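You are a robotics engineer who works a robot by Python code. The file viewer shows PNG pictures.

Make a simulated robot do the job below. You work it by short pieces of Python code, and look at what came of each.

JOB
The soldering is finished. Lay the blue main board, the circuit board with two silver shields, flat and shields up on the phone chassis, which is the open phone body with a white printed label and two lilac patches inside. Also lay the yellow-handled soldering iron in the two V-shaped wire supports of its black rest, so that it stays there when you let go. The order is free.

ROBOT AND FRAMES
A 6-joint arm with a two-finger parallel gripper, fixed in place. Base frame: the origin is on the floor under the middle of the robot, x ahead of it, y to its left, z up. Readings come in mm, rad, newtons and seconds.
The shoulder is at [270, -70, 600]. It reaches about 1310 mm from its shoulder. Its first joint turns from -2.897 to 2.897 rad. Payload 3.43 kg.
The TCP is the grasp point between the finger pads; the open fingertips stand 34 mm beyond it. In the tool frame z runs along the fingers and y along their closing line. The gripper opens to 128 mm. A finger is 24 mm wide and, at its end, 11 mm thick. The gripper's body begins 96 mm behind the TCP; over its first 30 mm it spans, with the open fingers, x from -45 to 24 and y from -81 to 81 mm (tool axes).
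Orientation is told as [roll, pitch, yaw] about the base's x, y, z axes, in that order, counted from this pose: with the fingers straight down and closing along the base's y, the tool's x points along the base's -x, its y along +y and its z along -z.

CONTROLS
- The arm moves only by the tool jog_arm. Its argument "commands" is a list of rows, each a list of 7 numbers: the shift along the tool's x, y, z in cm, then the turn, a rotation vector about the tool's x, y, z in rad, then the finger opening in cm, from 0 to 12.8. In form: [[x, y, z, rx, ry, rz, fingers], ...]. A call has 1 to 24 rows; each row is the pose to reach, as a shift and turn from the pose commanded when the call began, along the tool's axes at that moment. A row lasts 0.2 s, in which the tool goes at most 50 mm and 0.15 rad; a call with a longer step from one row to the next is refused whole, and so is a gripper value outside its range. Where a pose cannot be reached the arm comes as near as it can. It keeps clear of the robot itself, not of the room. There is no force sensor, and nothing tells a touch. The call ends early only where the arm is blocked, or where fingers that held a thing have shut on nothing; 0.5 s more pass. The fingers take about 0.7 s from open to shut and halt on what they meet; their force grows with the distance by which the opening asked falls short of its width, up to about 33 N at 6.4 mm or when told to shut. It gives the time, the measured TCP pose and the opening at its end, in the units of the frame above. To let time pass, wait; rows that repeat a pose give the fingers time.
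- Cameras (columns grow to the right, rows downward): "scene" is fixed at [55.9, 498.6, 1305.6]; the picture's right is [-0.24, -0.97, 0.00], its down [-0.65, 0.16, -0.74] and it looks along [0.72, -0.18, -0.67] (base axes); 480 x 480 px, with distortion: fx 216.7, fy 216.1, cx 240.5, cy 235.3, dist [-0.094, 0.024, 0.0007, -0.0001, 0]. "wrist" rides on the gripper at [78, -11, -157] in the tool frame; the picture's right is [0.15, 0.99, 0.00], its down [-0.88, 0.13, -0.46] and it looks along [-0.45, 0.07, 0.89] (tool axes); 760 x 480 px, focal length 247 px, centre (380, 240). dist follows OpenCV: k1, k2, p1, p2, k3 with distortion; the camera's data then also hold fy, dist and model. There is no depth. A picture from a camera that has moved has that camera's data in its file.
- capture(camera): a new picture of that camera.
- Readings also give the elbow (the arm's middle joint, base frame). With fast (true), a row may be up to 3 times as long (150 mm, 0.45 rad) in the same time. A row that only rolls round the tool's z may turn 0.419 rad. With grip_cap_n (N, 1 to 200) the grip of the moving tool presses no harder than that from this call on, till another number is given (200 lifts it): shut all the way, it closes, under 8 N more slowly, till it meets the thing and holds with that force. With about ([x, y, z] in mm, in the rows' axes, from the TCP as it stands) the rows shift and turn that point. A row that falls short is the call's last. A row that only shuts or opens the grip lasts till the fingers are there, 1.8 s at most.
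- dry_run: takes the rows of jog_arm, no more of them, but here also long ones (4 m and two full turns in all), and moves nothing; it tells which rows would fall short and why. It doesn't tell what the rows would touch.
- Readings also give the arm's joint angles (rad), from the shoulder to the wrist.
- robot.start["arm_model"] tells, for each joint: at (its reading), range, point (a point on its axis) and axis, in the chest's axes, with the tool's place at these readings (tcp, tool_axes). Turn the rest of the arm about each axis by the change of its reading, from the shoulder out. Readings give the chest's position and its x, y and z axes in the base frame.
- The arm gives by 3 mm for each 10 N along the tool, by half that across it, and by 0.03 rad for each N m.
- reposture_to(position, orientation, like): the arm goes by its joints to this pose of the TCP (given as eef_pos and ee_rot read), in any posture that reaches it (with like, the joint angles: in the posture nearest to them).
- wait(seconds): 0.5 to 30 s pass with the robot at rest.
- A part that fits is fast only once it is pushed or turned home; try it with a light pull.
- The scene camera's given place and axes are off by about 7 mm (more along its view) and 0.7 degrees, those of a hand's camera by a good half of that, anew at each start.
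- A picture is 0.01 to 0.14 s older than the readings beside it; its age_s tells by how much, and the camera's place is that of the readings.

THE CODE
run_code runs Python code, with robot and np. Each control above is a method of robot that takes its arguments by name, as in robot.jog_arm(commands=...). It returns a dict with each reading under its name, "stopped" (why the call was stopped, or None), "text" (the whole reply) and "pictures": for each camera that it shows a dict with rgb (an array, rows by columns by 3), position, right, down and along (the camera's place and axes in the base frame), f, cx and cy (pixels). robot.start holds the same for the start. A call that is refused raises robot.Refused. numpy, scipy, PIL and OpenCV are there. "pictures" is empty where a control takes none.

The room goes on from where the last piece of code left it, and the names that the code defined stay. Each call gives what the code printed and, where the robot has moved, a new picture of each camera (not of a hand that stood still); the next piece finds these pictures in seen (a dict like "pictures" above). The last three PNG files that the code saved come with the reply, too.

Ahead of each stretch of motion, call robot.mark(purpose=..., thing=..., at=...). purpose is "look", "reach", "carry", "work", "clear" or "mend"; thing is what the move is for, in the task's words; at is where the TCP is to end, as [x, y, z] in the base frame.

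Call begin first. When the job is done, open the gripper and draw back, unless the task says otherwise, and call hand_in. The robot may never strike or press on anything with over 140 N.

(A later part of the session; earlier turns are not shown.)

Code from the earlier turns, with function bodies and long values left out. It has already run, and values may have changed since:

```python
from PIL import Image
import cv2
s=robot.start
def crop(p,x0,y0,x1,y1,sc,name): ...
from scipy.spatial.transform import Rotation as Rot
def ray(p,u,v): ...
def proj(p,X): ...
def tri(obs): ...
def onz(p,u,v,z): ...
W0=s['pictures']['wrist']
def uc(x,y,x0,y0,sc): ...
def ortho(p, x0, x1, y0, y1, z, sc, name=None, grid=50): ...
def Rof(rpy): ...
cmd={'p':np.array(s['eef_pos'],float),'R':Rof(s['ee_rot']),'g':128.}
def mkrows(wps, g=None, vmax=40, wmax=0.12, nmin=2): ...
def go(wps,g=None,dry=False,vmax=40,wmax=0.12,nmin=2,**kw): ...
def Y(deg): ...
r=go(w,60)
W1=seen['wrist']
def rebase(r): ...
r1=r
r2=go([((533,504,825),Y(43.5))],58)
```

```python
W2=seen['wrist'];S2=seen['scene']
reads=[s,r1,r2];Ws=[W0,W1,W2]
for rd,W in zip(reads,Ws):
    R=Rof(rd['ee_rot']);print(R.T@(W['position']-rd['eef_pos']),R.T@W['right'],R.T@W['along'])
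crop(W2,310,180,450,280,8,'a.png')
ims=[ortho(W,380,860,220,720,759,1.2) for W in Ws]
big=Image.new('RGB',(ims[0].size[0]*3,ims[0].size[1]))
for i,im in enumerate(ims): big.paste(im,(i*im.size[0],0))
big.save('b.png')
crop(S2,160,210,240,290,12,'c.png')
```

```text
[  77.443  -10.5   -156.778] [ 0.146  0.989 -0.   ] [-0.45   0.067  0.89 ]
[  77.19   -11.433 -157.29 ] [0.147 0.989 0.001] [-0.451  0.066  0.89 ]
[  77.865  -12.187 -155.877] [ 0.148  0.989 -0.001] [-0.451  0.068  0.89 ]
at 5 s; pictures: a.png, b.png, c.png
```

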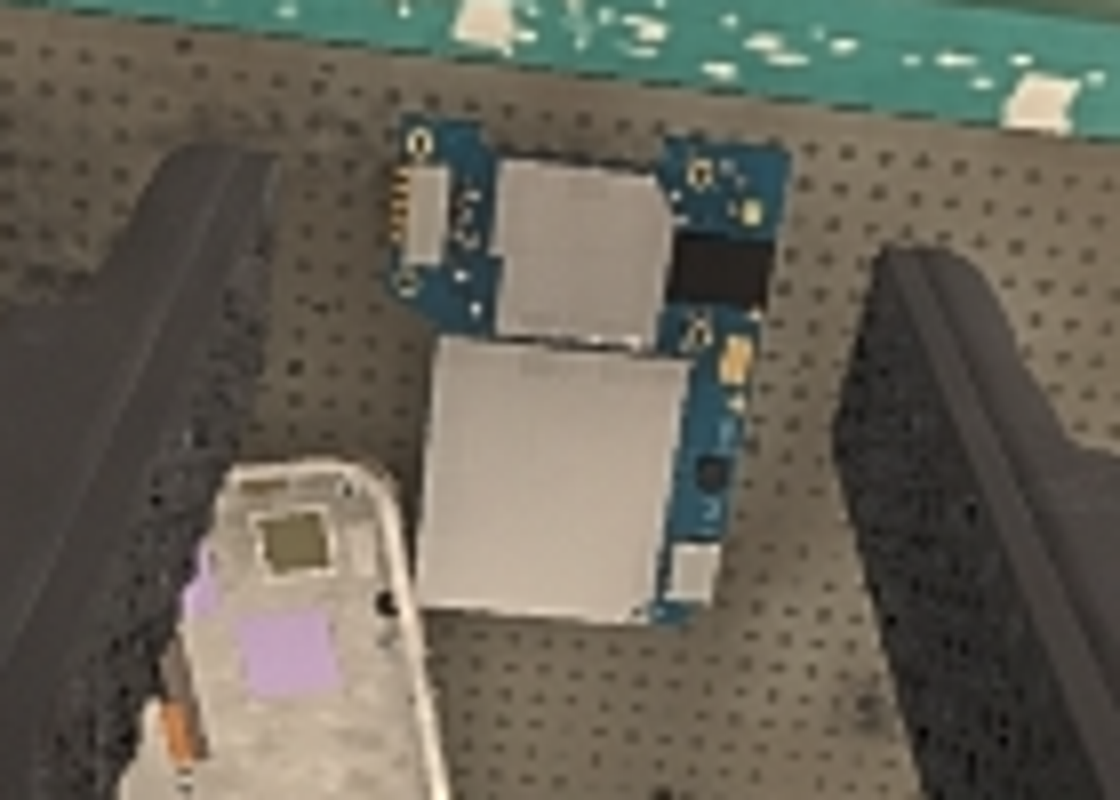

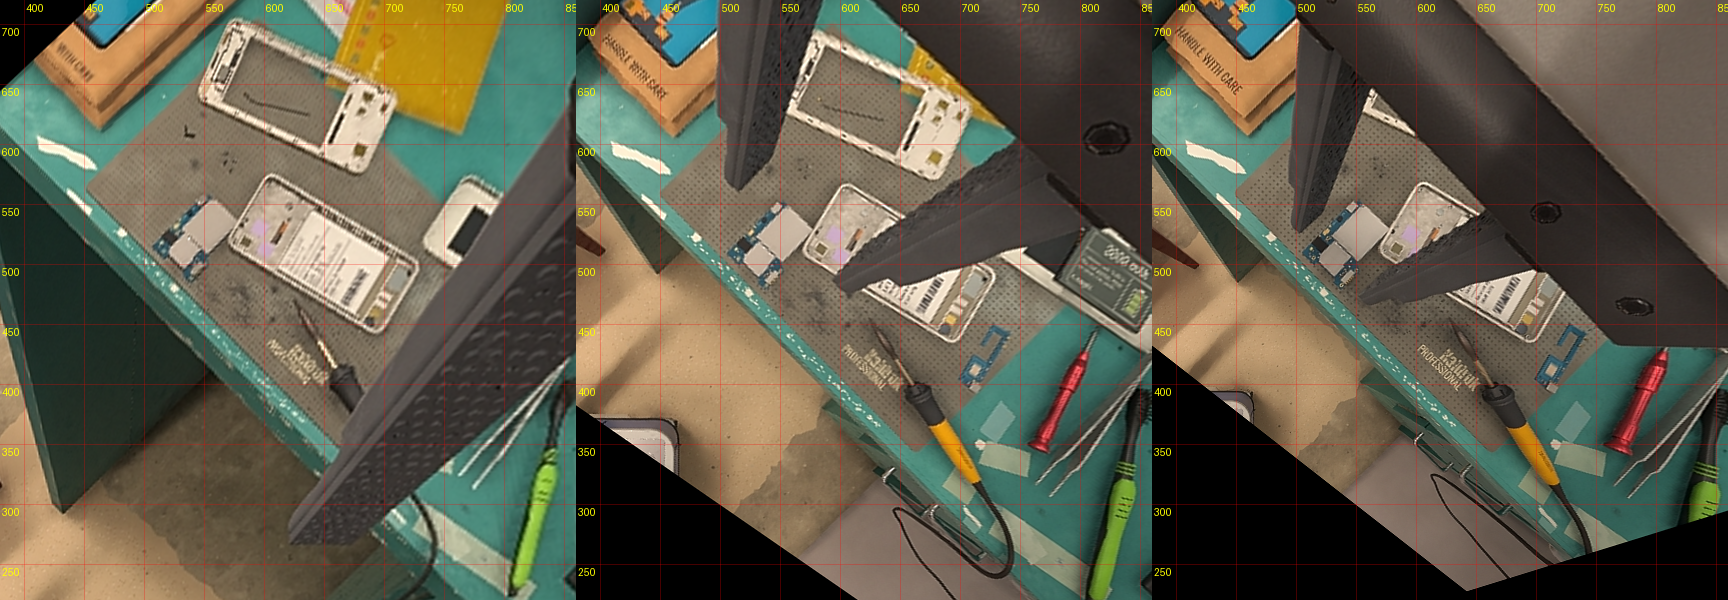

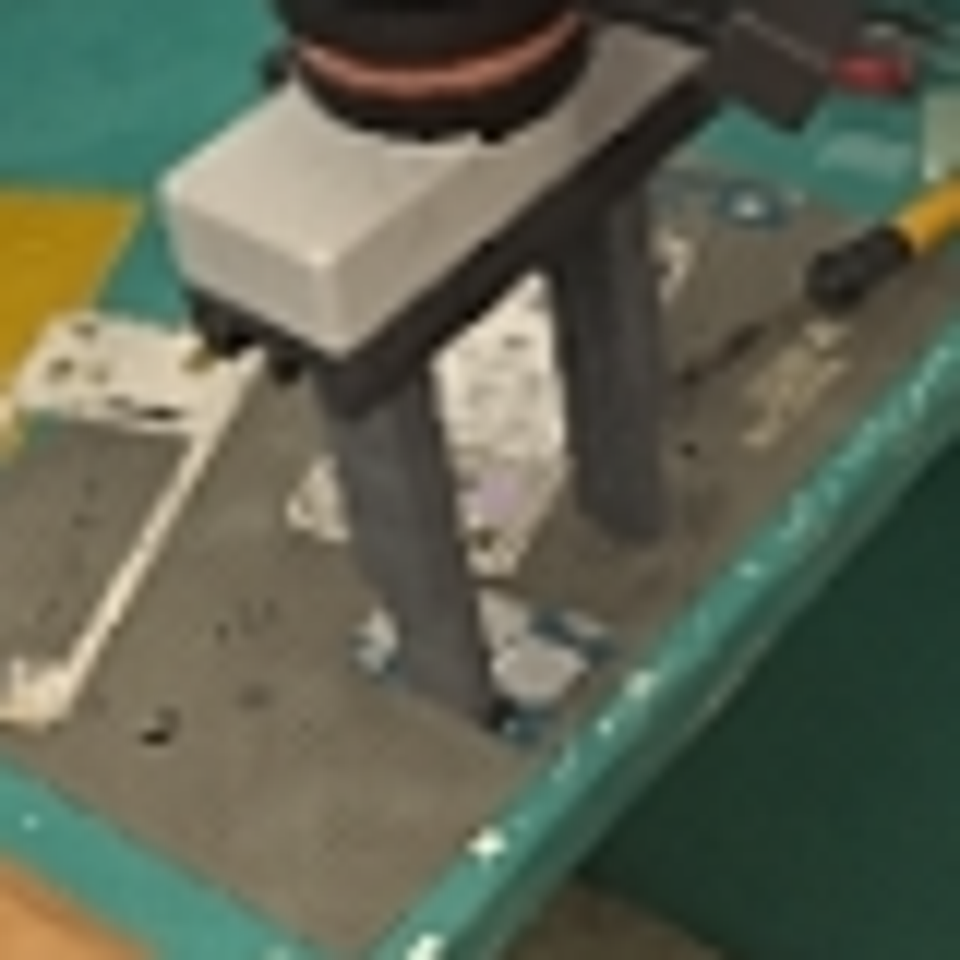

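```python
def patch(p,c,half,sc):
    xs=c[0]+np.arange(-half*sc,half*sc+1)/sc;ys=c[1]-np.arange(-half*sc,half*sc+1)/sc
    X,Yy=np.meshgrid(xs,ys)
    uv=proj(p,np.stack([X.ravel(),Yy.ravel(),np.full(X.size,c[2])],1)).astype('f4')
    return cv2.remap(p['rgb'],uv[:,0].reshape(X.shape),uv[:,1].reshape(X.shape),cv2.INTER_CUBIC)
def match(pa,pb,c,half=9,srch=9,sc=3,bl=2.0):
    A=cv2.GaussianBlur(patch(pa,c,half,sc).astype('f4'),(0,0),bl);B=cv2.GaussianBlur(patch(pb,c,half+srch,sc).astype('f4'),(0,0),bl)
    m=cv2.matchTemplate(B,A,cv2.TM_CCOEFF_NORMED);j,i=np.unravel_index(m.argmax(),m.shape)
    if min(i,j)==0 or max(i,j)==m.shape[0]-1: return None,0
    di=(m[j,i-1]-m[j,i+1])/(2*(m[j,i-1]-2*m[j,i]+m[j,i+1]));dj=(m[j-1,i]-m[j+1,i])/(2*(m[j-1,i]-2*m[j,i]+m[j+1,i]))
    return np.array([c[0]+(i+di)/sc-srch,c[1]-(j+dj)/sc+srch,c[2]]),m[j,i]
feats={'w1':(480,523),'w2':(523,477),'w3':(557,440),'w4':(441,552),'w5':(453,583),'w6':(415,596),'matc':(452,558),'txt1':(607,425),'txt2':(632,405),'smudge':(580,472),'spot':(607,472),'w7':(597,398),'w8':(623,373),'lil1':(594,524),'cam':(583,513),'chip':(520,516),'sh1':(545,505),'bd':(549,547),'screws':(570,580),'dot':(716,350),'tape':(755,325),'tape2':(733,385),'tape3':(686,316),'matc2':(662,345),'sub':(712,412),'gold':(692,454),'w9':(710,290),'env':(460,606),'tw':(768,313),'lobe':(542,487)}
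obs={}
for k,c in feats.items():
    c=np.array([*c,760.]);o={1:proj(W1,c)[0]};t=''
    for i in (0,2):
        q,m=match(W1,Ws[i],c)
        if m>0.85: o[i]=proj(Ws[i],q)[0];t+=f' {i}:{(q-c)[:2]} {m:.2f}'
    print(k,t)
    if len(o)>1: obs[k]=o
crop(W0,270,180,320,240,12,'a.png');crop(W0,440,205,490,265,12,'b.png')
Wt=dict(position=np.array([77.6,-11.3,-156.8]),right=np.array([0.147,0.989,0]),along=np.array([-0.4507,0.067,0.890]),f=247.4,cx=380,cy=240)
Wt['down']=np.cross(Wt['along'],Wt['right'])
for xy in [(277,152),(880,248),(833,430),(265,365)]:
    print(onz(Wt,*uc(*xy,310,180,8),34))
```

```text
w1  0:[1.235 3.146] 0.97 2:[-1.081  0.277] 0.99
w2  0:[1.141 3.048] 0.95 2:[-0.986  0.261] 0.98
w3  0:[0.878 2.532] 0.86 2:[-0.91   0.109] 0.96
w4  0:[0.945 3.585] 0.96 2:[-1.094  0.245] 0.98
w5  0:[1.437 3.434] 0.99 2:[-1.096  0.309] 0.99
w6  0:[1.415 3.741] 0.99 2:[-1.099  0.389] 0.99
matc  0:[0.991 3.944] 0.94 2:[-1.064  0.567] 0.99
txt1  0:[0.748 3.775] 0.91 2:[-0.604  0.035] 0.95
txt2  0:[0.607 3.843] 0.91 2:[-0.416  0.042] 0.93
smudge  0:[0.92  3.791] 0.96
spot 
w7  2:[-0.938  0.232] 0.94
w8  0:[0.719 2.474] 0.91 2:[-0.675  0.096] 0.97
lil1  0:[1.467 5.235] 0.90 2:[-0.043  0.816] 0.92
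cam  2:[-0.242  0.594] 0.91
chip  0:[0.979 5.264] 0.96 2:[-0.642  0.277] 0.97
sh1  0:[1.02  6.033] 0.97 2:[-0.457  0.447] 0.96
bd  0:[0.916 5.78 ] 0.91 2:[-0.311  0.848] 0.98
screws 
dot  2:[-0.671  0.285] 0.97
tape  2:[-0.914  0.318] 0.97
tape2  2:[-0.807  0.205] 0.99
tape3  2:[-0.692  0.254] 0.99
matc2  2:[-0.426 -0.19 ] 0.99
sub  2:[-0.136  0.091] 0.98
gold  2:[0.209 0.095] 0.96
w9  2:[-0.61   0.119] 0.99
env  0:[1.635 5.52 ] 0.96 2:[-1.043  1.017] 0.97
tw  0:[-0.632  6.594] 0.87 2:[ 1.447 -1.121] 0.95
lobe  0:[0.744 6.016] 0.86 2:[-0.459  0.39 ] 0.96
[ 13.517 -30.665  34.   ]
[12.44  31.052 34.   ]
[-8.439 30.596 34.   ]
[ -9.798 -30.019  34.   ]
at 5 s; pictures: a.png, b.png
```

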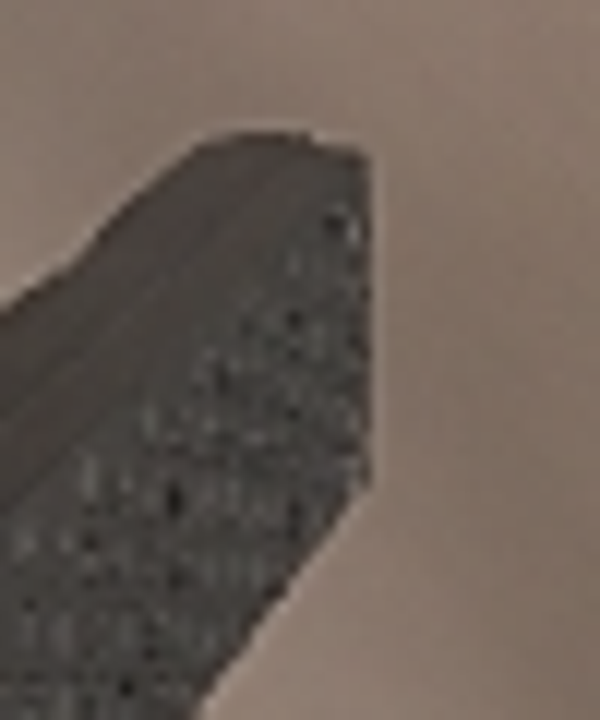

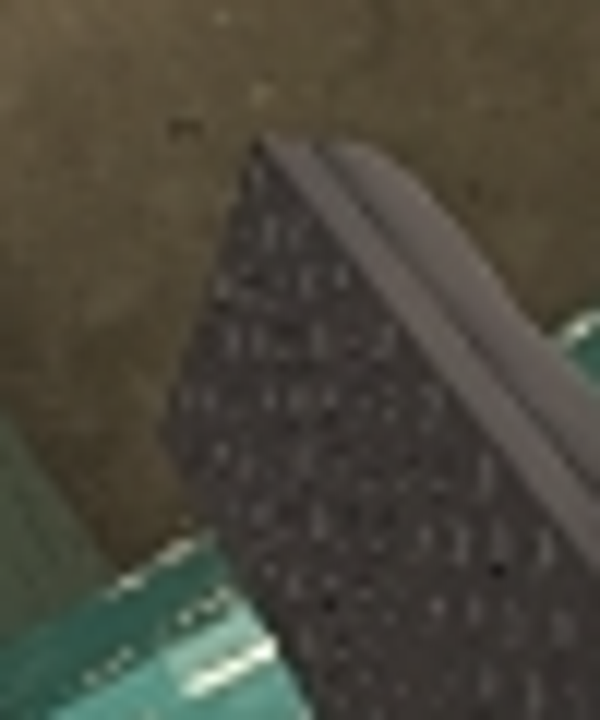

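```python
from scipy.optimize import least_squares
fing=[(uc(371,152,270,180,12),1,-1,128),(uc(371,488,270,180,12),-1,-1,128),(uc(259,138,440,205,12),1,1,128),(uc(157,428,440,205,12),-1,1,128),
(uc(277,152,310,180,8),1,-1,60),(uc(880,248,310,180,8),1,1,60),(uc(833,430,310,180,8),-1,1,60)]
for f in fing: print(onz(Wt,*f[0],34))
def axes(p): return np.stack([p['right'],p['down'],p['along']],1)
def corr(p,h,dp=np.zeros(6)):
    A=axes(p);q=dict(p);q['position']=p['position']+A@h[:3]+dp[:3]
    A=Rot.from_rotvec(dp[3:]).as_matrix()@A@Rot.from_rotvec(h[3:]).as_matrix()
    q['right'],q['down'],q['along']=A.T;return q
desk=['w1','w2','w3','w4','w5','w6','w7','w8','w9','dot','tape','tape2','tape3'];mat=['matc','txt1','txt2','smudge','matc2']
def BA(Ws,obs):
    keys=list(obs);n=len(Ws)
    def res(x):
        h=x[:6];zd,zm,hw,eg=x[6:10];dp=x[10:10+6*n].reshape(n,6);X=x[10+6*n:].reshape(-1,3)
        C=[corr(W,h,d) for W,d in zip(Ws,dp)]
        r=[h[:3]/3.5,h[3:]/0.006,dp[:,:3].ravel()/0.5,dp[:,3:].ravel()/0.001,[(hw-11.5)/1,eg/0.5]]
        for i in range(n):
            ks=[j for j,k in enumerate(keys) if i in obs[k]]
            if ks: r.append(((proj(C[i],X[ks])-np.array([obs[keys[j]][i] for j in ks]))/0.25).ravel())
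        r.append([(X[j,2]-(zd if k in desk else zm))/0.2 for j,k in enumerate(keys) if k in desk+mat])
        Ct=corr(Wt,h)
        for uv,sx,sy,g in fing: r.append((proj(Ct,np.array([sx*hw,sy*(g/2+eg),34.]))[0]-uv)/0.6)
        return np.concatenate(r)
    X0=[onz(Ws[list(obs[k])[0]],*list(obs[k].values())[0],760) for k in keys]
    x0=np.concatenate([np.zeros(6),[759,760,11.5,0],np.zeros(6*n),np.ravel(X0)])
    sol=least_squares(res,x0,loss='soft_l1',x_scale='jac')
    sd=np.sqrt(np.diag(np.linalg.inv(sol.jac.T@sol.jac)))
    print(sol.cost,sol.x[:10],sd[:10])
    x=sol.x
    return x[:6],[corr(W,x[:6],d) for W,d in zip(Ws,x[10:10+6*n].reshape(n,6))],dict(zip(keys,x[10+6*n:].reshape(-1,3)))
H,Cs,PX=BA(Ws,obs)
for k in PX: print(k,PX[k])
ortho(Cs[2],485,625,455,585,PX['lobe'][2]-1,8,'a.png',10)
```

```text
[ 13.625 -65.193  34.   ]
[-10.452 -65.143  34.   ]
[12.798 66.038 34.   ]
[-9.968 65.36  34.   ]
[ 13.517 -30.665  34.   ]
[12.44  31.052 34.   ]
[-8.439 30.596 34.   ]
10.406534662090529 [ -0.797   0.706   4.068  -0.002   0.002  -0.005 757.51  758.904  11.27
   0.284] [0.441 0.616 1.679 0.003 0.002 0.002 2.022 2.025 0.309 0.413]
w1 [481.683 524.851 757.507]
w2 [524.839 479.192 757.51 ]
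w3 [558.96  442.337 757.48 ]
w4 [442.556 553.606 757.539]
w5 [454.463 584.613 757.519]
w6 [416.495 597.433 757.535]
matc [453.717 559.103 758.881]
txt1 [608.42  427.663 758.905]
txt2 [633.404 407.965 758.925]
smudge [581.401 474.269 758.902]
w7 [599.022 400.763 757.502]
w8 [625.241 375.855 757.499]
lil1 [594.802 525.756 760.557]
cam [583.535 514.478 761.257]
chip [521.361 517.005 760.873]
sh1 [545.962 506.187 761.723]
bd [549.751 547.663 761.711]
dot [718.193 353.484 757.512]
tape [757.119 328.739 757.494]
tape2 [734.979 388.409 757.513]
tape3 [688.345 319.448 757.502]
matc2 [663.447 348.457 758.904]
sub [712.623 415.35  759.385]
gold [691.777 456.758 760.688]
w9 [712.437 293.558 757.519]
env [461.692 605.886 760.695]
tw [765.862 318.381 762.559]
lobe [543.055 488.471 761.734]
at 5 s; pictures: a.png
```

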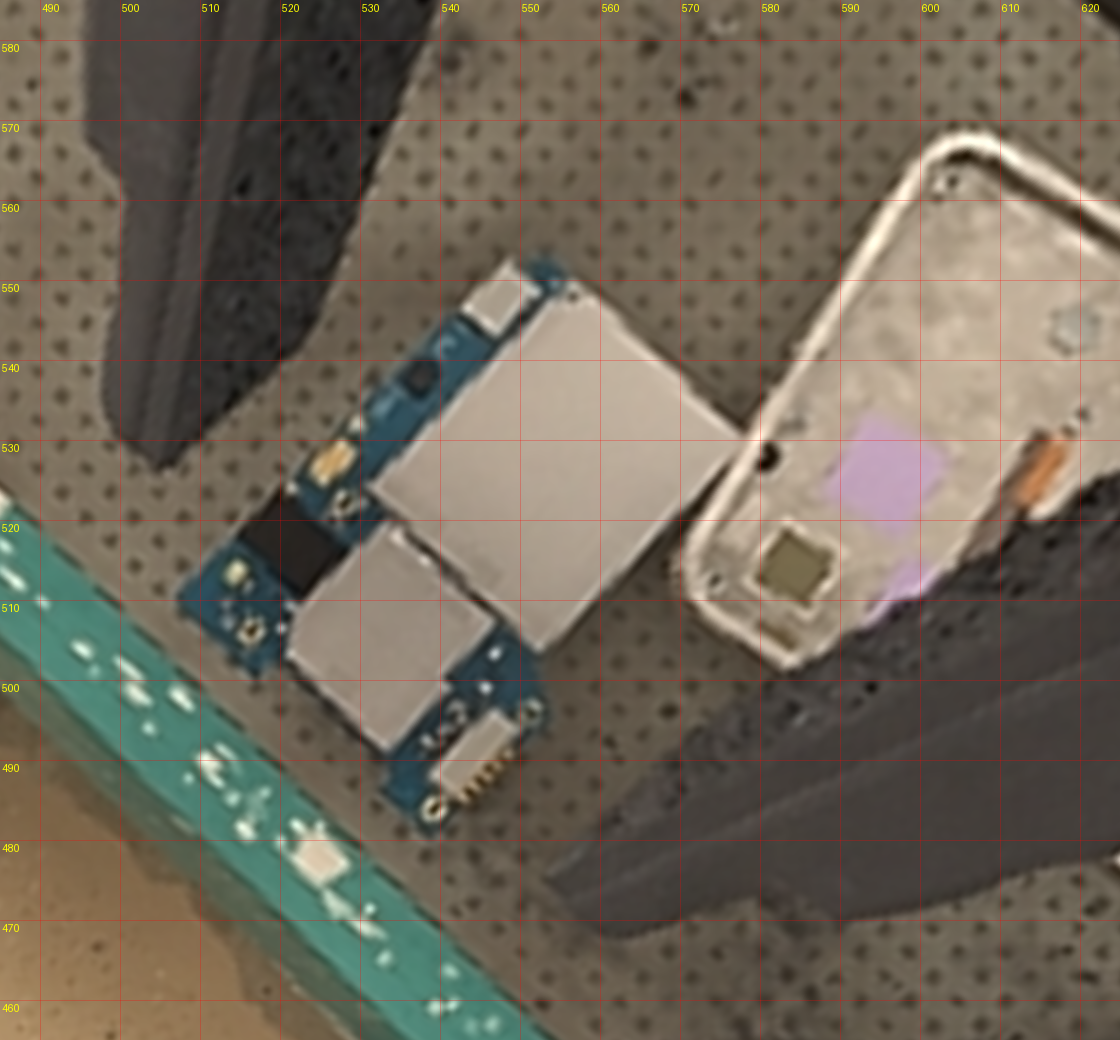

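```python
rebase(r2)
robot.mark(purpose='reach',thing='blue main board',at=[533,505.5,793.5])
r3=go([((533.0,505.3,806),Y(44.6)),((533.2,505.5,793.5),Y(44.7))],58,vmax=12)
```

```text
clock: 6.4
eef_pos: [535.8, 505.4, 795.2]
ee_rot: [0.001, -0.001, 0.784]
gripper_width: 59.1
joint angles: [-1.145, 0.192, 0.0, 1.684, -0.005, 1.262, 0.363]
elbow: [333.7, 70.4, 1154.8]
joints allow a turn about the tool's z of: [2.618, -3.316]
chest position: [272.1, -0.3, 598.7]
chest axes: [[1.0, 0.0, -0.005], [0.0, 1.0, 0.0001], [0.005, -0.0001, 1.0]]
cmd [533.2 505.5 793.5]
at 6 s; pictures: scene, wrist
```

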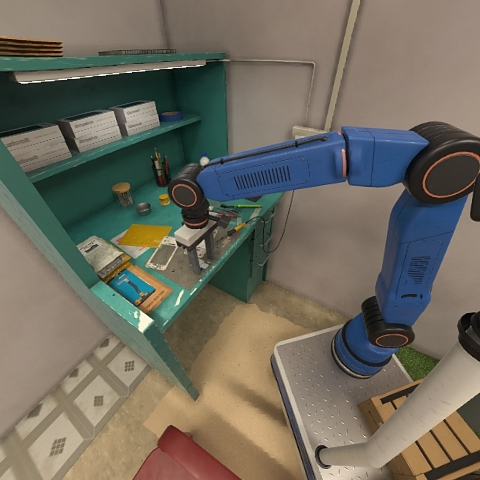

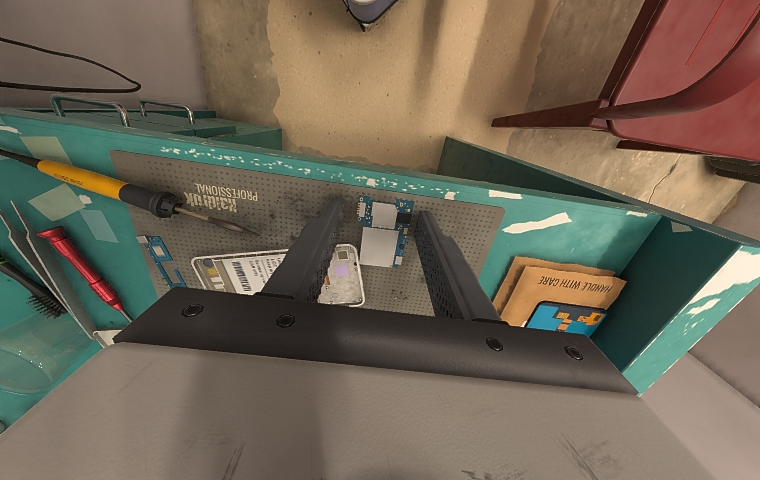

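```python
W3=seen['wrist'];S3=seen['scene']
def tcp_cam(W):
    R=axes(W)@np.linalg.inv(axes(Wt));return W['position']-R@Wt['position']
print(tcp_cam(W3),tcp_cam(W2),tcp_cam(W1))
Ws=[W0,W1,W2,W3]
for k in obs:
    if 2 in obs[k]:
        c=onz(W2,*obs[k][2],760)
        q,m=match(W2,W3,c,srch=4,bl=1.5)
        if m>0.9: obs[k][3]=proj(W3,q)[0]
H,Cs,PX=BA(Ws,obs)
for k in ['lil1','cam','chip','sh1','bd','lobe','gold']: print(k,PX[k])
print(Cs[3]['position']-corr(W3,H)['position'])
crop(W3,310,180,450,280,8,'a.png')
crop(S3,170,230,230,290,16,'c.png')
```

```text
[536.349 504.493 794.948] [530.712 500.67  822.704] [536.783 492.293 932.937]
12.800855665492339 [ -0.704   0.809   4.046  -0.002   0.002  -0.005 757.783 759.2    11.277
   0.289] [0.413 0.578 1.665 0.003 0.002 0.002 1.912 1.915 0.308 0.41 ]
lil1 [594.771 525.494 760.673]
cam [583.448 514.061 761.499]
chip [521.33  516.614 761.122]
sh1 [545.906 505.758 761.997]
bd [549.745 547.197 762.037]
lobe [542.989 488.065 762.006]
gold [691.549 456.318 760.997]
[-0.014  0.612 -0.059]
at 6 s; pictures: a.png, c.png
```

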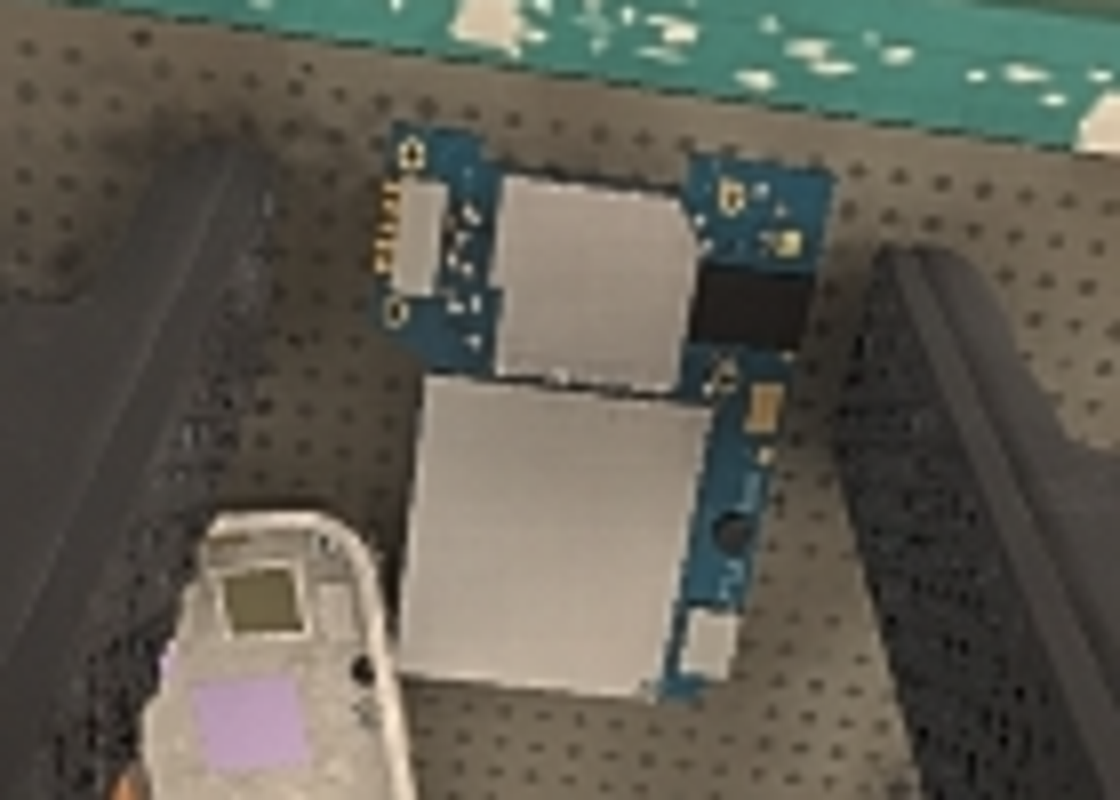

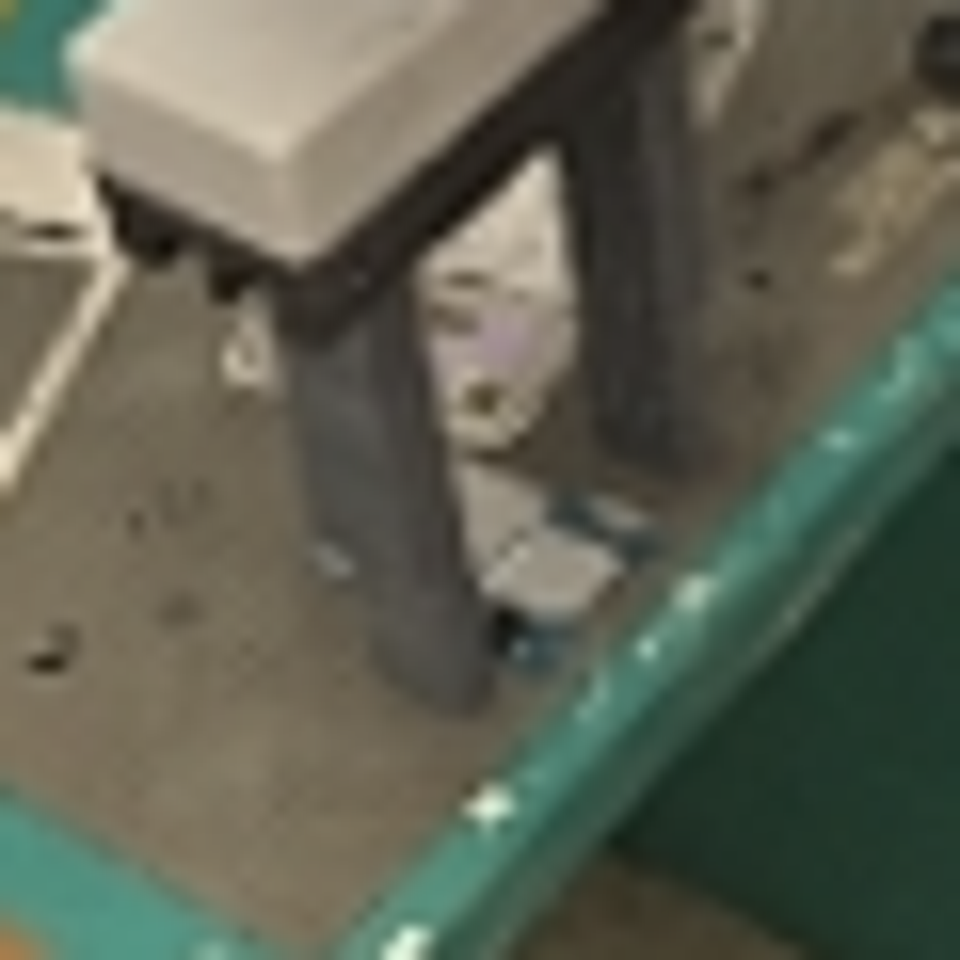

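```python
def rebase2(r,W):
    cmd['p']=(np.array(r['eef_pos'],float)+tcp_cam(W))/2;cmd['R']=Rof(r['ee_rot'])
rebase2(r3,W3)
t=cmd['p']+cmd['R'][:,1]*2.2+[0,0,-2.3]
robot.mark(purpose='reach',thing='blue main board',at=t.tolist())
r4=go([(t,cmd['R'])],58,nmin=1)
W4=robot.capture(camera='wrist')['pictures']['wrist']
print(tcp_cam(W4))
Ws=[W0,W1,W2,W3,W4]
for k in obs:
    if 3 in obs[k]:
        c=onz(W3,*obs[k][3],760)
        q,m=match(W3,W4,c,srch=4,bl=1.5)
        if m>0.9: obs[k][4]=proj(W4,q)[0]
H,Cs,PX=BA(Ws,obs)
print(Cs[4]['position']-Cs[3]['position'])
crop(W4,310,180,450,280,8,'a.png')
```

```text
clock: 6.9
eef_pos: [535.7, 505.5, 795.2]
ee_rot: [-0.002, 0.0, 0.781]
gripper_width: 59.1
joint angles: [-1.147, 0.194, 0.0, 1.684, -0.005, 1.264, 0.365]
elbow: [333.9, 69.3, 1153.9]
joints allow a turn about the tool's z of: [2.618, -3.316]
chest position: [272.1, -0.5, 598.7]
chest axes: [[1.0, -0.0001, -0.005], [0.0001, 1.0, 0.0003], [0.005, -0.0003, 1.0]]
cmd [534.521 506.505 792.776]
[536.225 504.688 794.965]
14.253594913720098 [ -0.681   0.861   4.095  -0.002   0.002  -0.005 757.853 759.217  11.275
   0.279] [0.399 0.562 1.651 0.002 0.002 0.002 1.854 1.857 0.307 0.407]
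[-0.254  0.152  0.05 ]
at 7 s; pictures: scene, wrist, a.png
```

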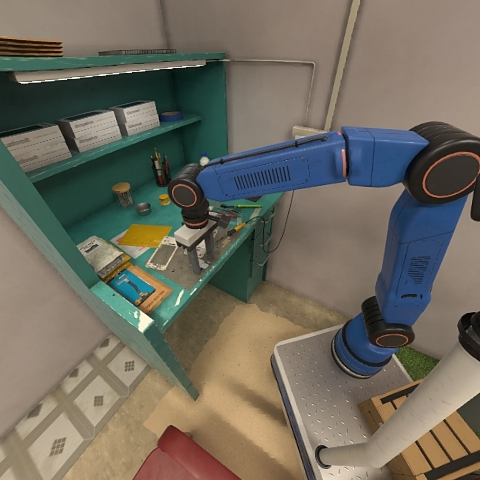

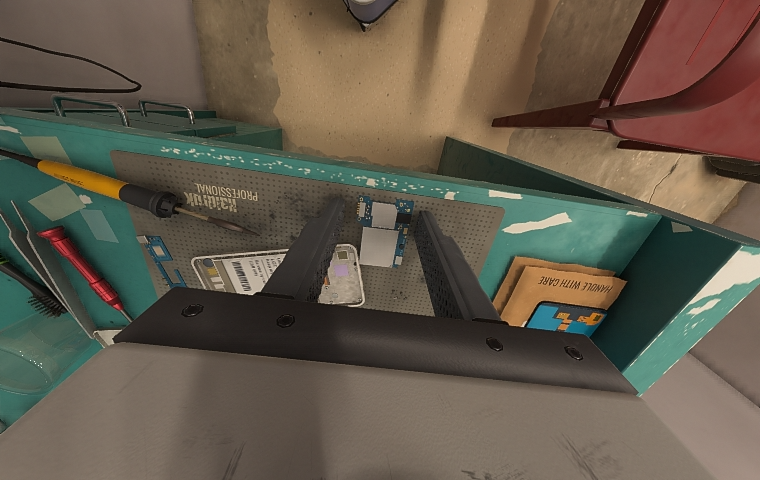

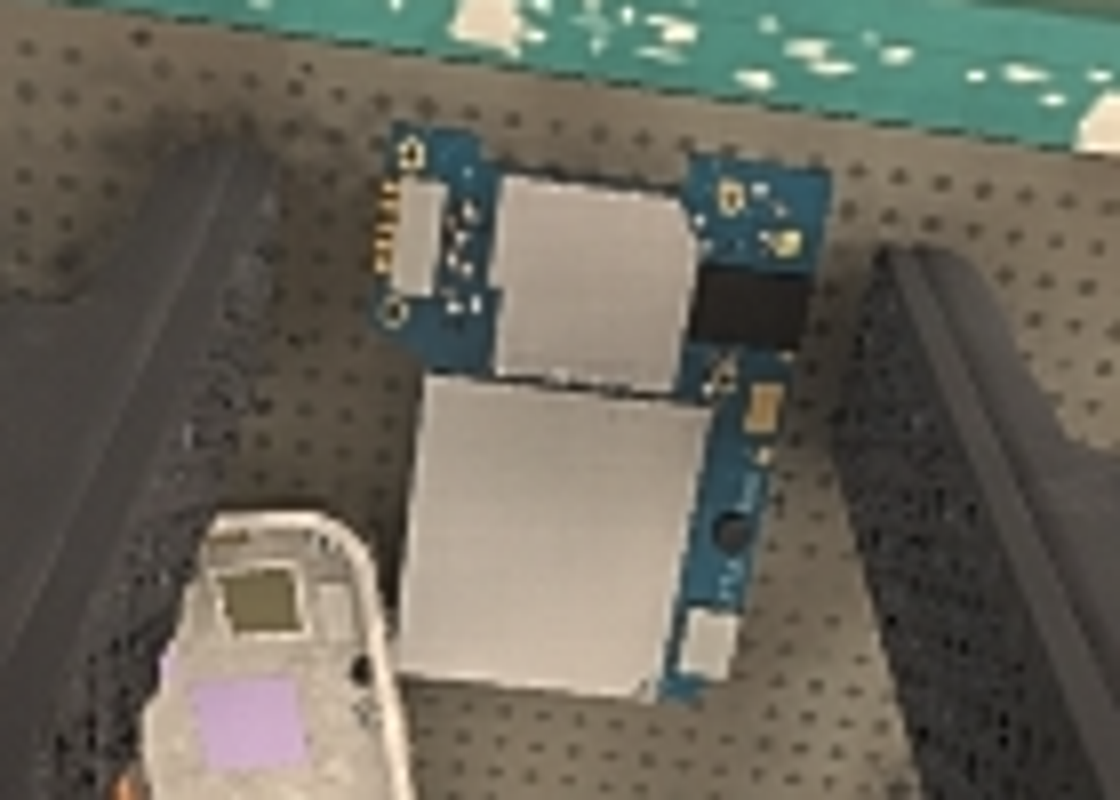

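```python
robot.mark(purpose='reach',thing='blue main board',at=[534.5,506.5,795.2])
r5=robot.jog_arm(commands=[[0,0,-0.36,0,0,0,5.8],[0,0,-0.36,0,0,0,0]],grip_cap_n=15)
print(r5['text'])
W5=robot.capture(camera='wrist')['pictures']['wrist']
print(tcp_cam(W5))
crop(W5,310,180,450,280,8,'a.png')
```

```text
clock: 8.4
eef_pos: [535.7, 508.5, 796.2]
ee_rot: [-0.001, 0.001, 0.783]
gripper_width: 43.5
joint angles: [-1.148, 0.195, 0.0, 1.681, -0.005, 1.264, 0.367]
elbow: [331.0, 71.5, 1155.0]
joints allow a turn about the tool's z of: [2.618, -3.316]
chest position: [272.1, -0.2, 598.7]
chest axes: [[1.0, 0.0, -0.005], [0.0, 1.0, 0.0001], [0.005, -0.0001, 1.0]]
[534.803 507.664 796.513]
at 8 s; pictures: scene, wrist, a.png
```

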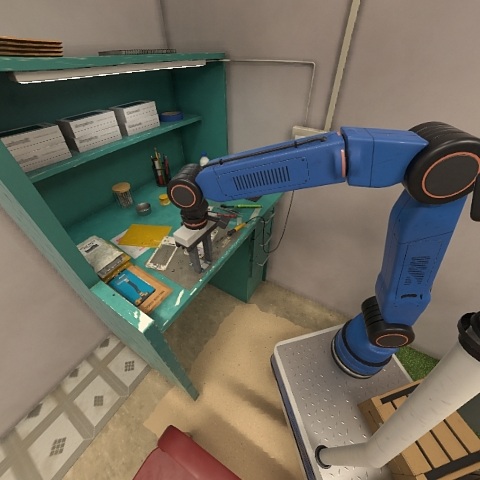

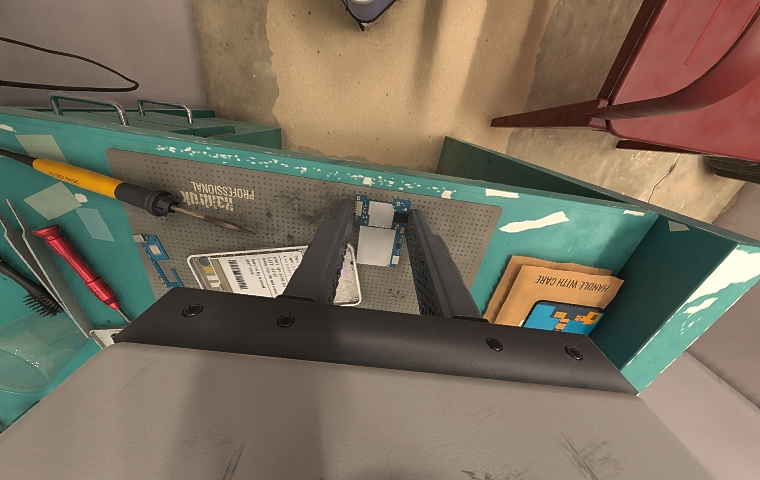

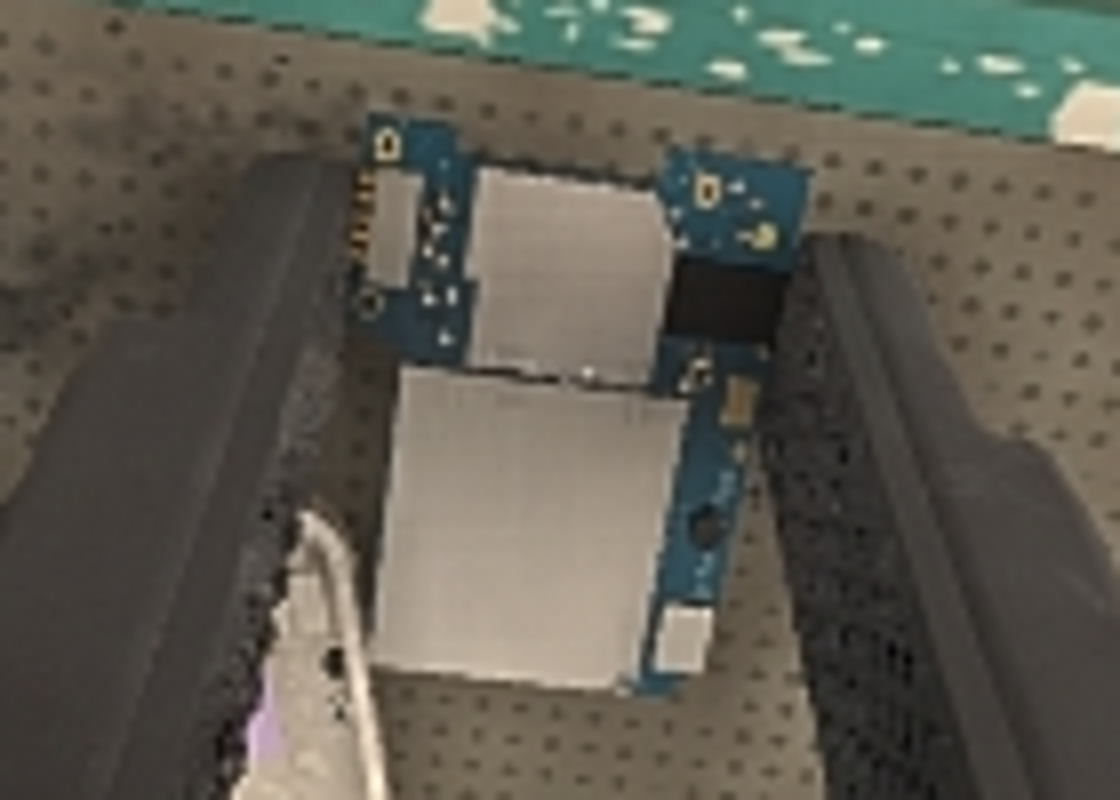

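```python
import inspect
def BA(Ws,obs):
    keys=list(obs);n=len(Ws)
    def res(x):
        h=x[:6];zd,zm,hw,eg=x[6:10];dp=x[10:10+6*n].reshape(n,6);X=x[10+6*n:].reshape(-1,3)
        C=[corr(W,h,d) for W,d in zip(Ws,dp)]
        r=[h[:3]/3.5,h[3:]/0.006,dp[:,:3].ravel()/0.5,dp[:,3:].ravel()/0.001,[(hw-11.5)/1,eg/0.7,(zm-761.1)/0.3]]
        for i in range(n):
            ks=[j for j,k in enumerate(keys) if i in obs[k]]
            if ks: r.append(((proj(C[i],X[ks])-np.array([obs[keys[j]][i] for j in ks]))/0.25).ravel())
        r.append([(X[j,2]-(zd if k in desk else zm))/0.2 for j,k in enumerate(keys) if k in desk+mat])
        Ct=corr(Wt,h)
        for uv,sx,sy,g in fing: r.append((proj(Ct,np.array([sx*hw,sy*(g/2+eg),34.]))[0]-uv)/0.6)
        return np.concatenate(r)
    X0=[onz(Ws[list(obs[k])[0]],*list(obs[k].values())[0],760) for k in keys]
    x0=np.concatenate([np.zeros(6),[759,760,11.5,0],np.zeros(6*n),np.ravel(X0)])
    sol=least_squares(res,x0,loss='soft_l1',x_scale='jac')
    sd=np.sqrt(np.diag(np.linalg.inv(sol.jac.T@sol.jac)))
    print(sol.cost,sol.x[:10],sd[:10])
    x=sol.x
    return x[:6],[corr(W,x[:6],d) for W,d in zip(Ws,x[10:10+6*n].reshape(n,6))],dict(zip(keys,x[10+6*n:].reshape(-1,3)))
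Ws=[W0,W1,W2,W3,W4,W5]
onboard=['chip','sh1','bd','lobe']
for k in obs:
    if 4 in obs[k] and k not in onboard:
        c=onz(W4,*obs[k][4],760)
        q,m=match(W4,W5,c,srch=4,bl=1.5)
        if m>0.9: obs[k][5]=proj(W5,q)[0]
H,Cs,PX=BA(Ws,obs)
for k in ['lil1','cam','gold']+onboard: print(k,PX[k])
def inframe(p,o,deg):
    R=Rot.from_euler('z',deg,degrees=True).as_matrix();q=dict(p)
    q['position']=R.T@(p['position']-np.array([o[0],o[1],0]))
    for k in('right','down','along'): q[k]=R.T@p[k]
    return q
def stack(ims,name,h=False):
    a=[np.array(i) for i in ims];Image.fromarray(np.hstack(a) if h else np.vstack(a)).save(name)
stack([ortho(inframe(Cs[i],(646,501),-32),-85,85,-45,45,767,6,None,10) for i in (0,1)],'a.png')
stack([ortho(inframe(Cs[i],(646,501),-32),-85,85,-45,45,767,6,None,10) for i in (2,5)],'b.png')
T5=(np.array(r5['eef_pos'])+tcp_cam(W5))/2
ortho(inframe(Cs[5],T5,44.8),-30,60,-35,35,763,10,'c.png',10)
```

```text
23.10752146547299 [ -0.596   0.942   2.555  -0.002   0.001  -0.005 759.758 761.075  11.359
   0.648] [0.38  0.544 0.592 0.002 0.002 0.002 0.454 0.299 0.297 0.244]
lil1 [594.319 524.861 762.574]
cam [582.946 513.359 763.434]
gold [690.667 455.541 763.112]
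chip [520.939 515.936 763.055]
sh1 [545.463 505.082 763.922]
bd [549.319 546.465 763.958]
lobe [542.529 487.413 763.924]
at 8 s; pictures: a.png, b.png, c.png
```

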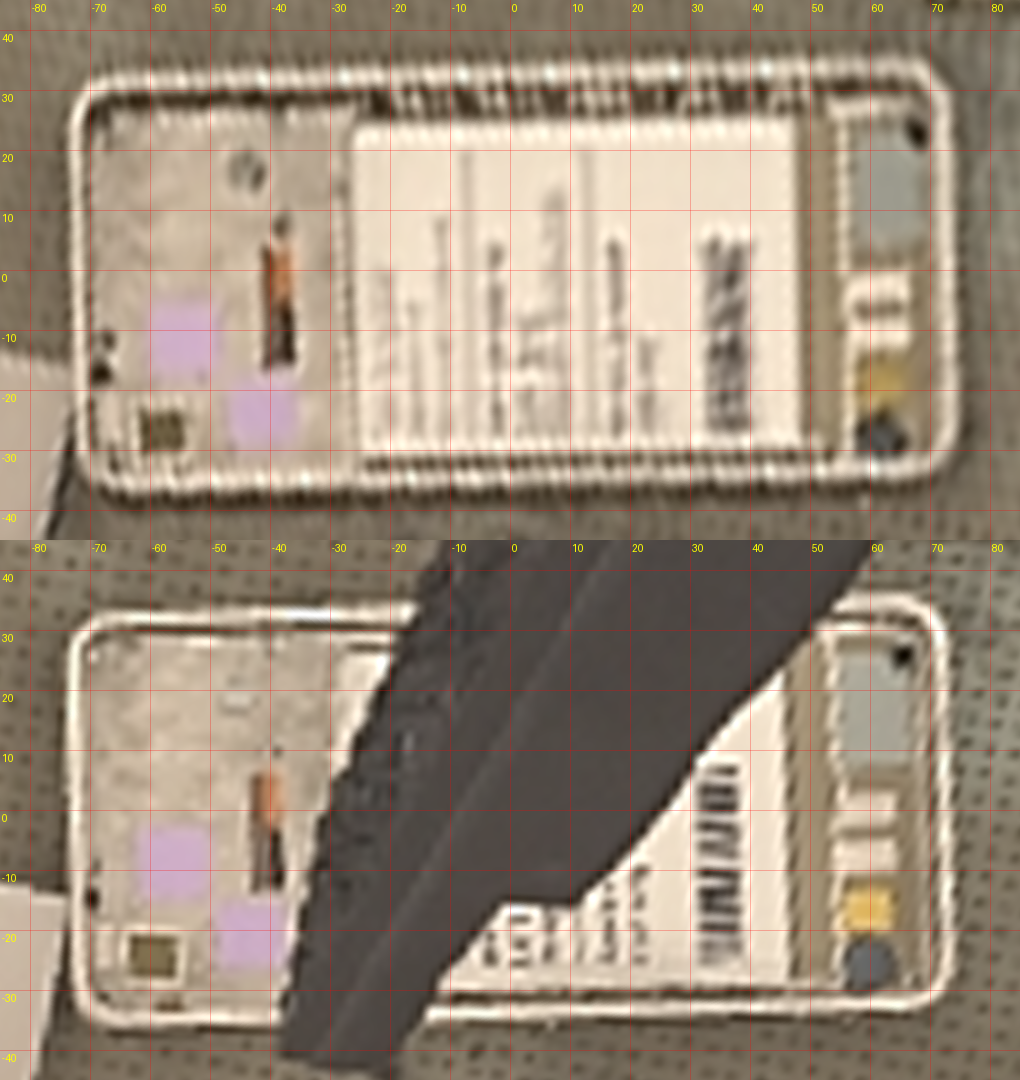

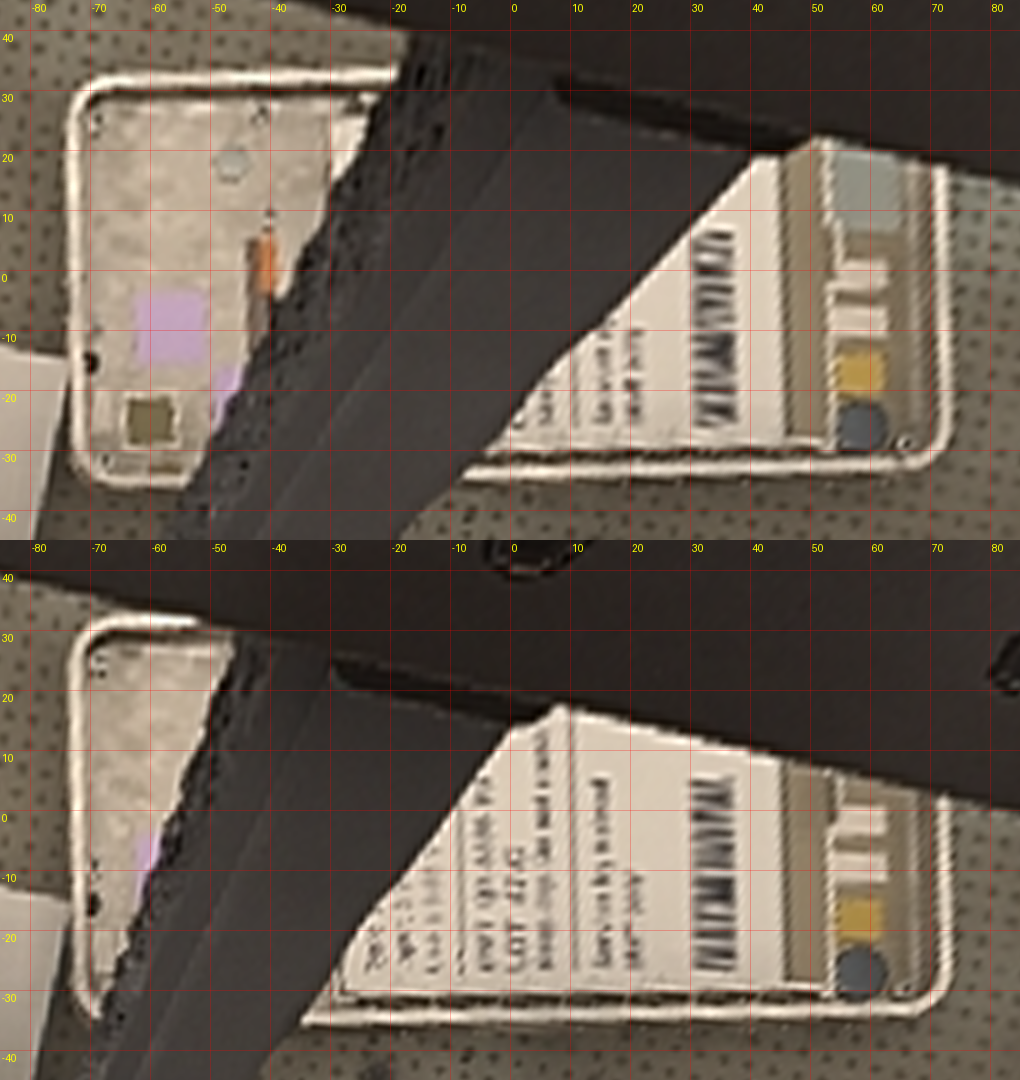

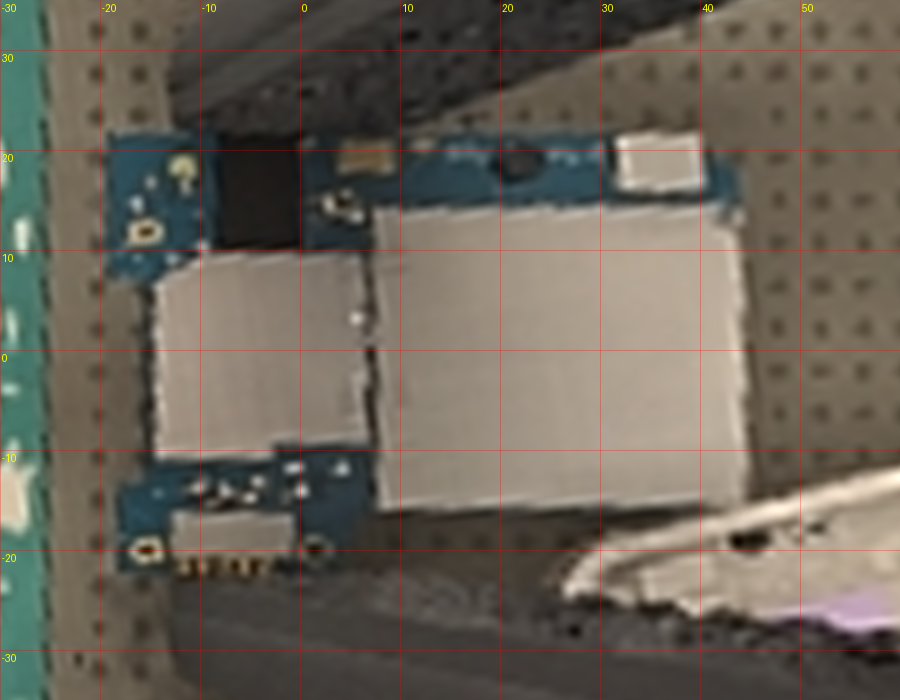

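```python
rebase2(r5,W5);cmd['g']=0.
p=cmd['p']
w=[(p+[0,0,16],Y(44.8)),(p+[50,-2,32],Y(8)),((641,502.2,820),Y(-30)),((643.4,502.1,809),Y(-31))]
rows,_=mkrows(w,0,vmax=12,wmax=0.15);print(len(rows))
robot.mark(purpose='carry',thing='blue main board',at=[643.4,502.1,801.5])
r6=go(w,0,vmax=12,wmax=0.15)
W6=robot.capture(camera='wrist')['pictures']['wrist']
print(tcp_cam(W6))
crop(W6,300,130,460,310,6,'a.png')
```

```text
16
Traceback (most recent call last):
  File "code16", line 7, in <module>
    r6=go(w,0,vmax=12,wmax=0.15)
  File "code4", line 27, in go
    r=robot.jog_arm(commands=rows,**kw)
Refused: row 6 steps farther than a row can; nothing moved
at 8 s; pictures: scene, wrist
```

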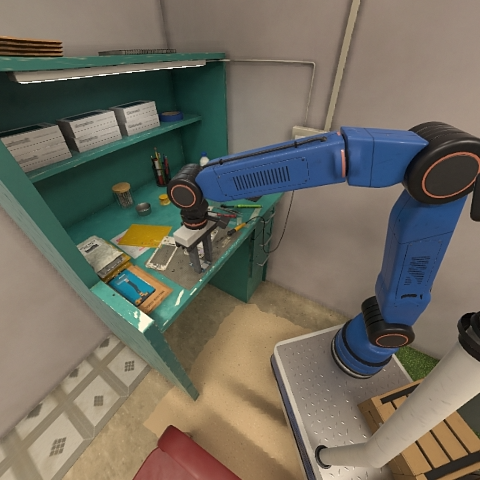

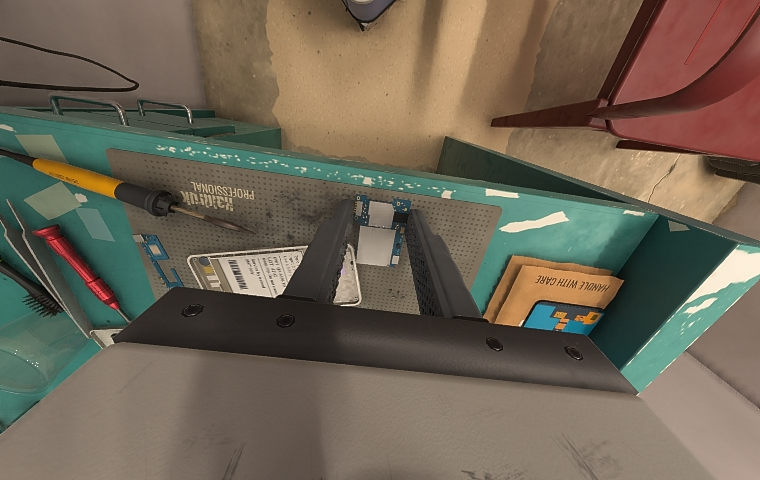

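```python
rows,_=mkrows(w,0,vmax=12,wmax=0.105);a=np.diff(np.vstack([np.zeros(7),rows]),axis=0);print(len(rows),np.linalg.norm(a[:,3:6],axis=1).max())
robot.mark(purpose='carry',thing='blue main board',at=[643.4,502.1,801.5])
r6=go(w,0,vmax=12,wmax=0.105)
W6=robot.capture(camera='wrist')['pictures']['wrist']
print(tcp_cam(W6))
crop(W6,300,130,460,310,6,'a.png')
```

```text
20 0.1343499884239432
clock: 12.7
eef_pos: [641.2, 502.7, 808.6]
ee_rot: [0.004, 0.005, -0.539]
gripper_width: 43.2
joint angles: [-1.0, 0.269, 0.0, 1.552, -0.002, 1.314, 1.541]
elbow: [375.3, 97.7, 1140.2]
joints allow a turn about the tool's z of: [1.396, -4.538]
chest position: [272.2, -0.2, 598.6]
chest axes: [[1.0, 0.0, -0.0052], [0.0, 1.0, -0.0001], [0.0052, 0.0001, 1.0]]
cmd [643.4 502.1 809. ]
[642.141 503.322 807.192]
at 13 s; pictures: scene, wrist, a.png
```

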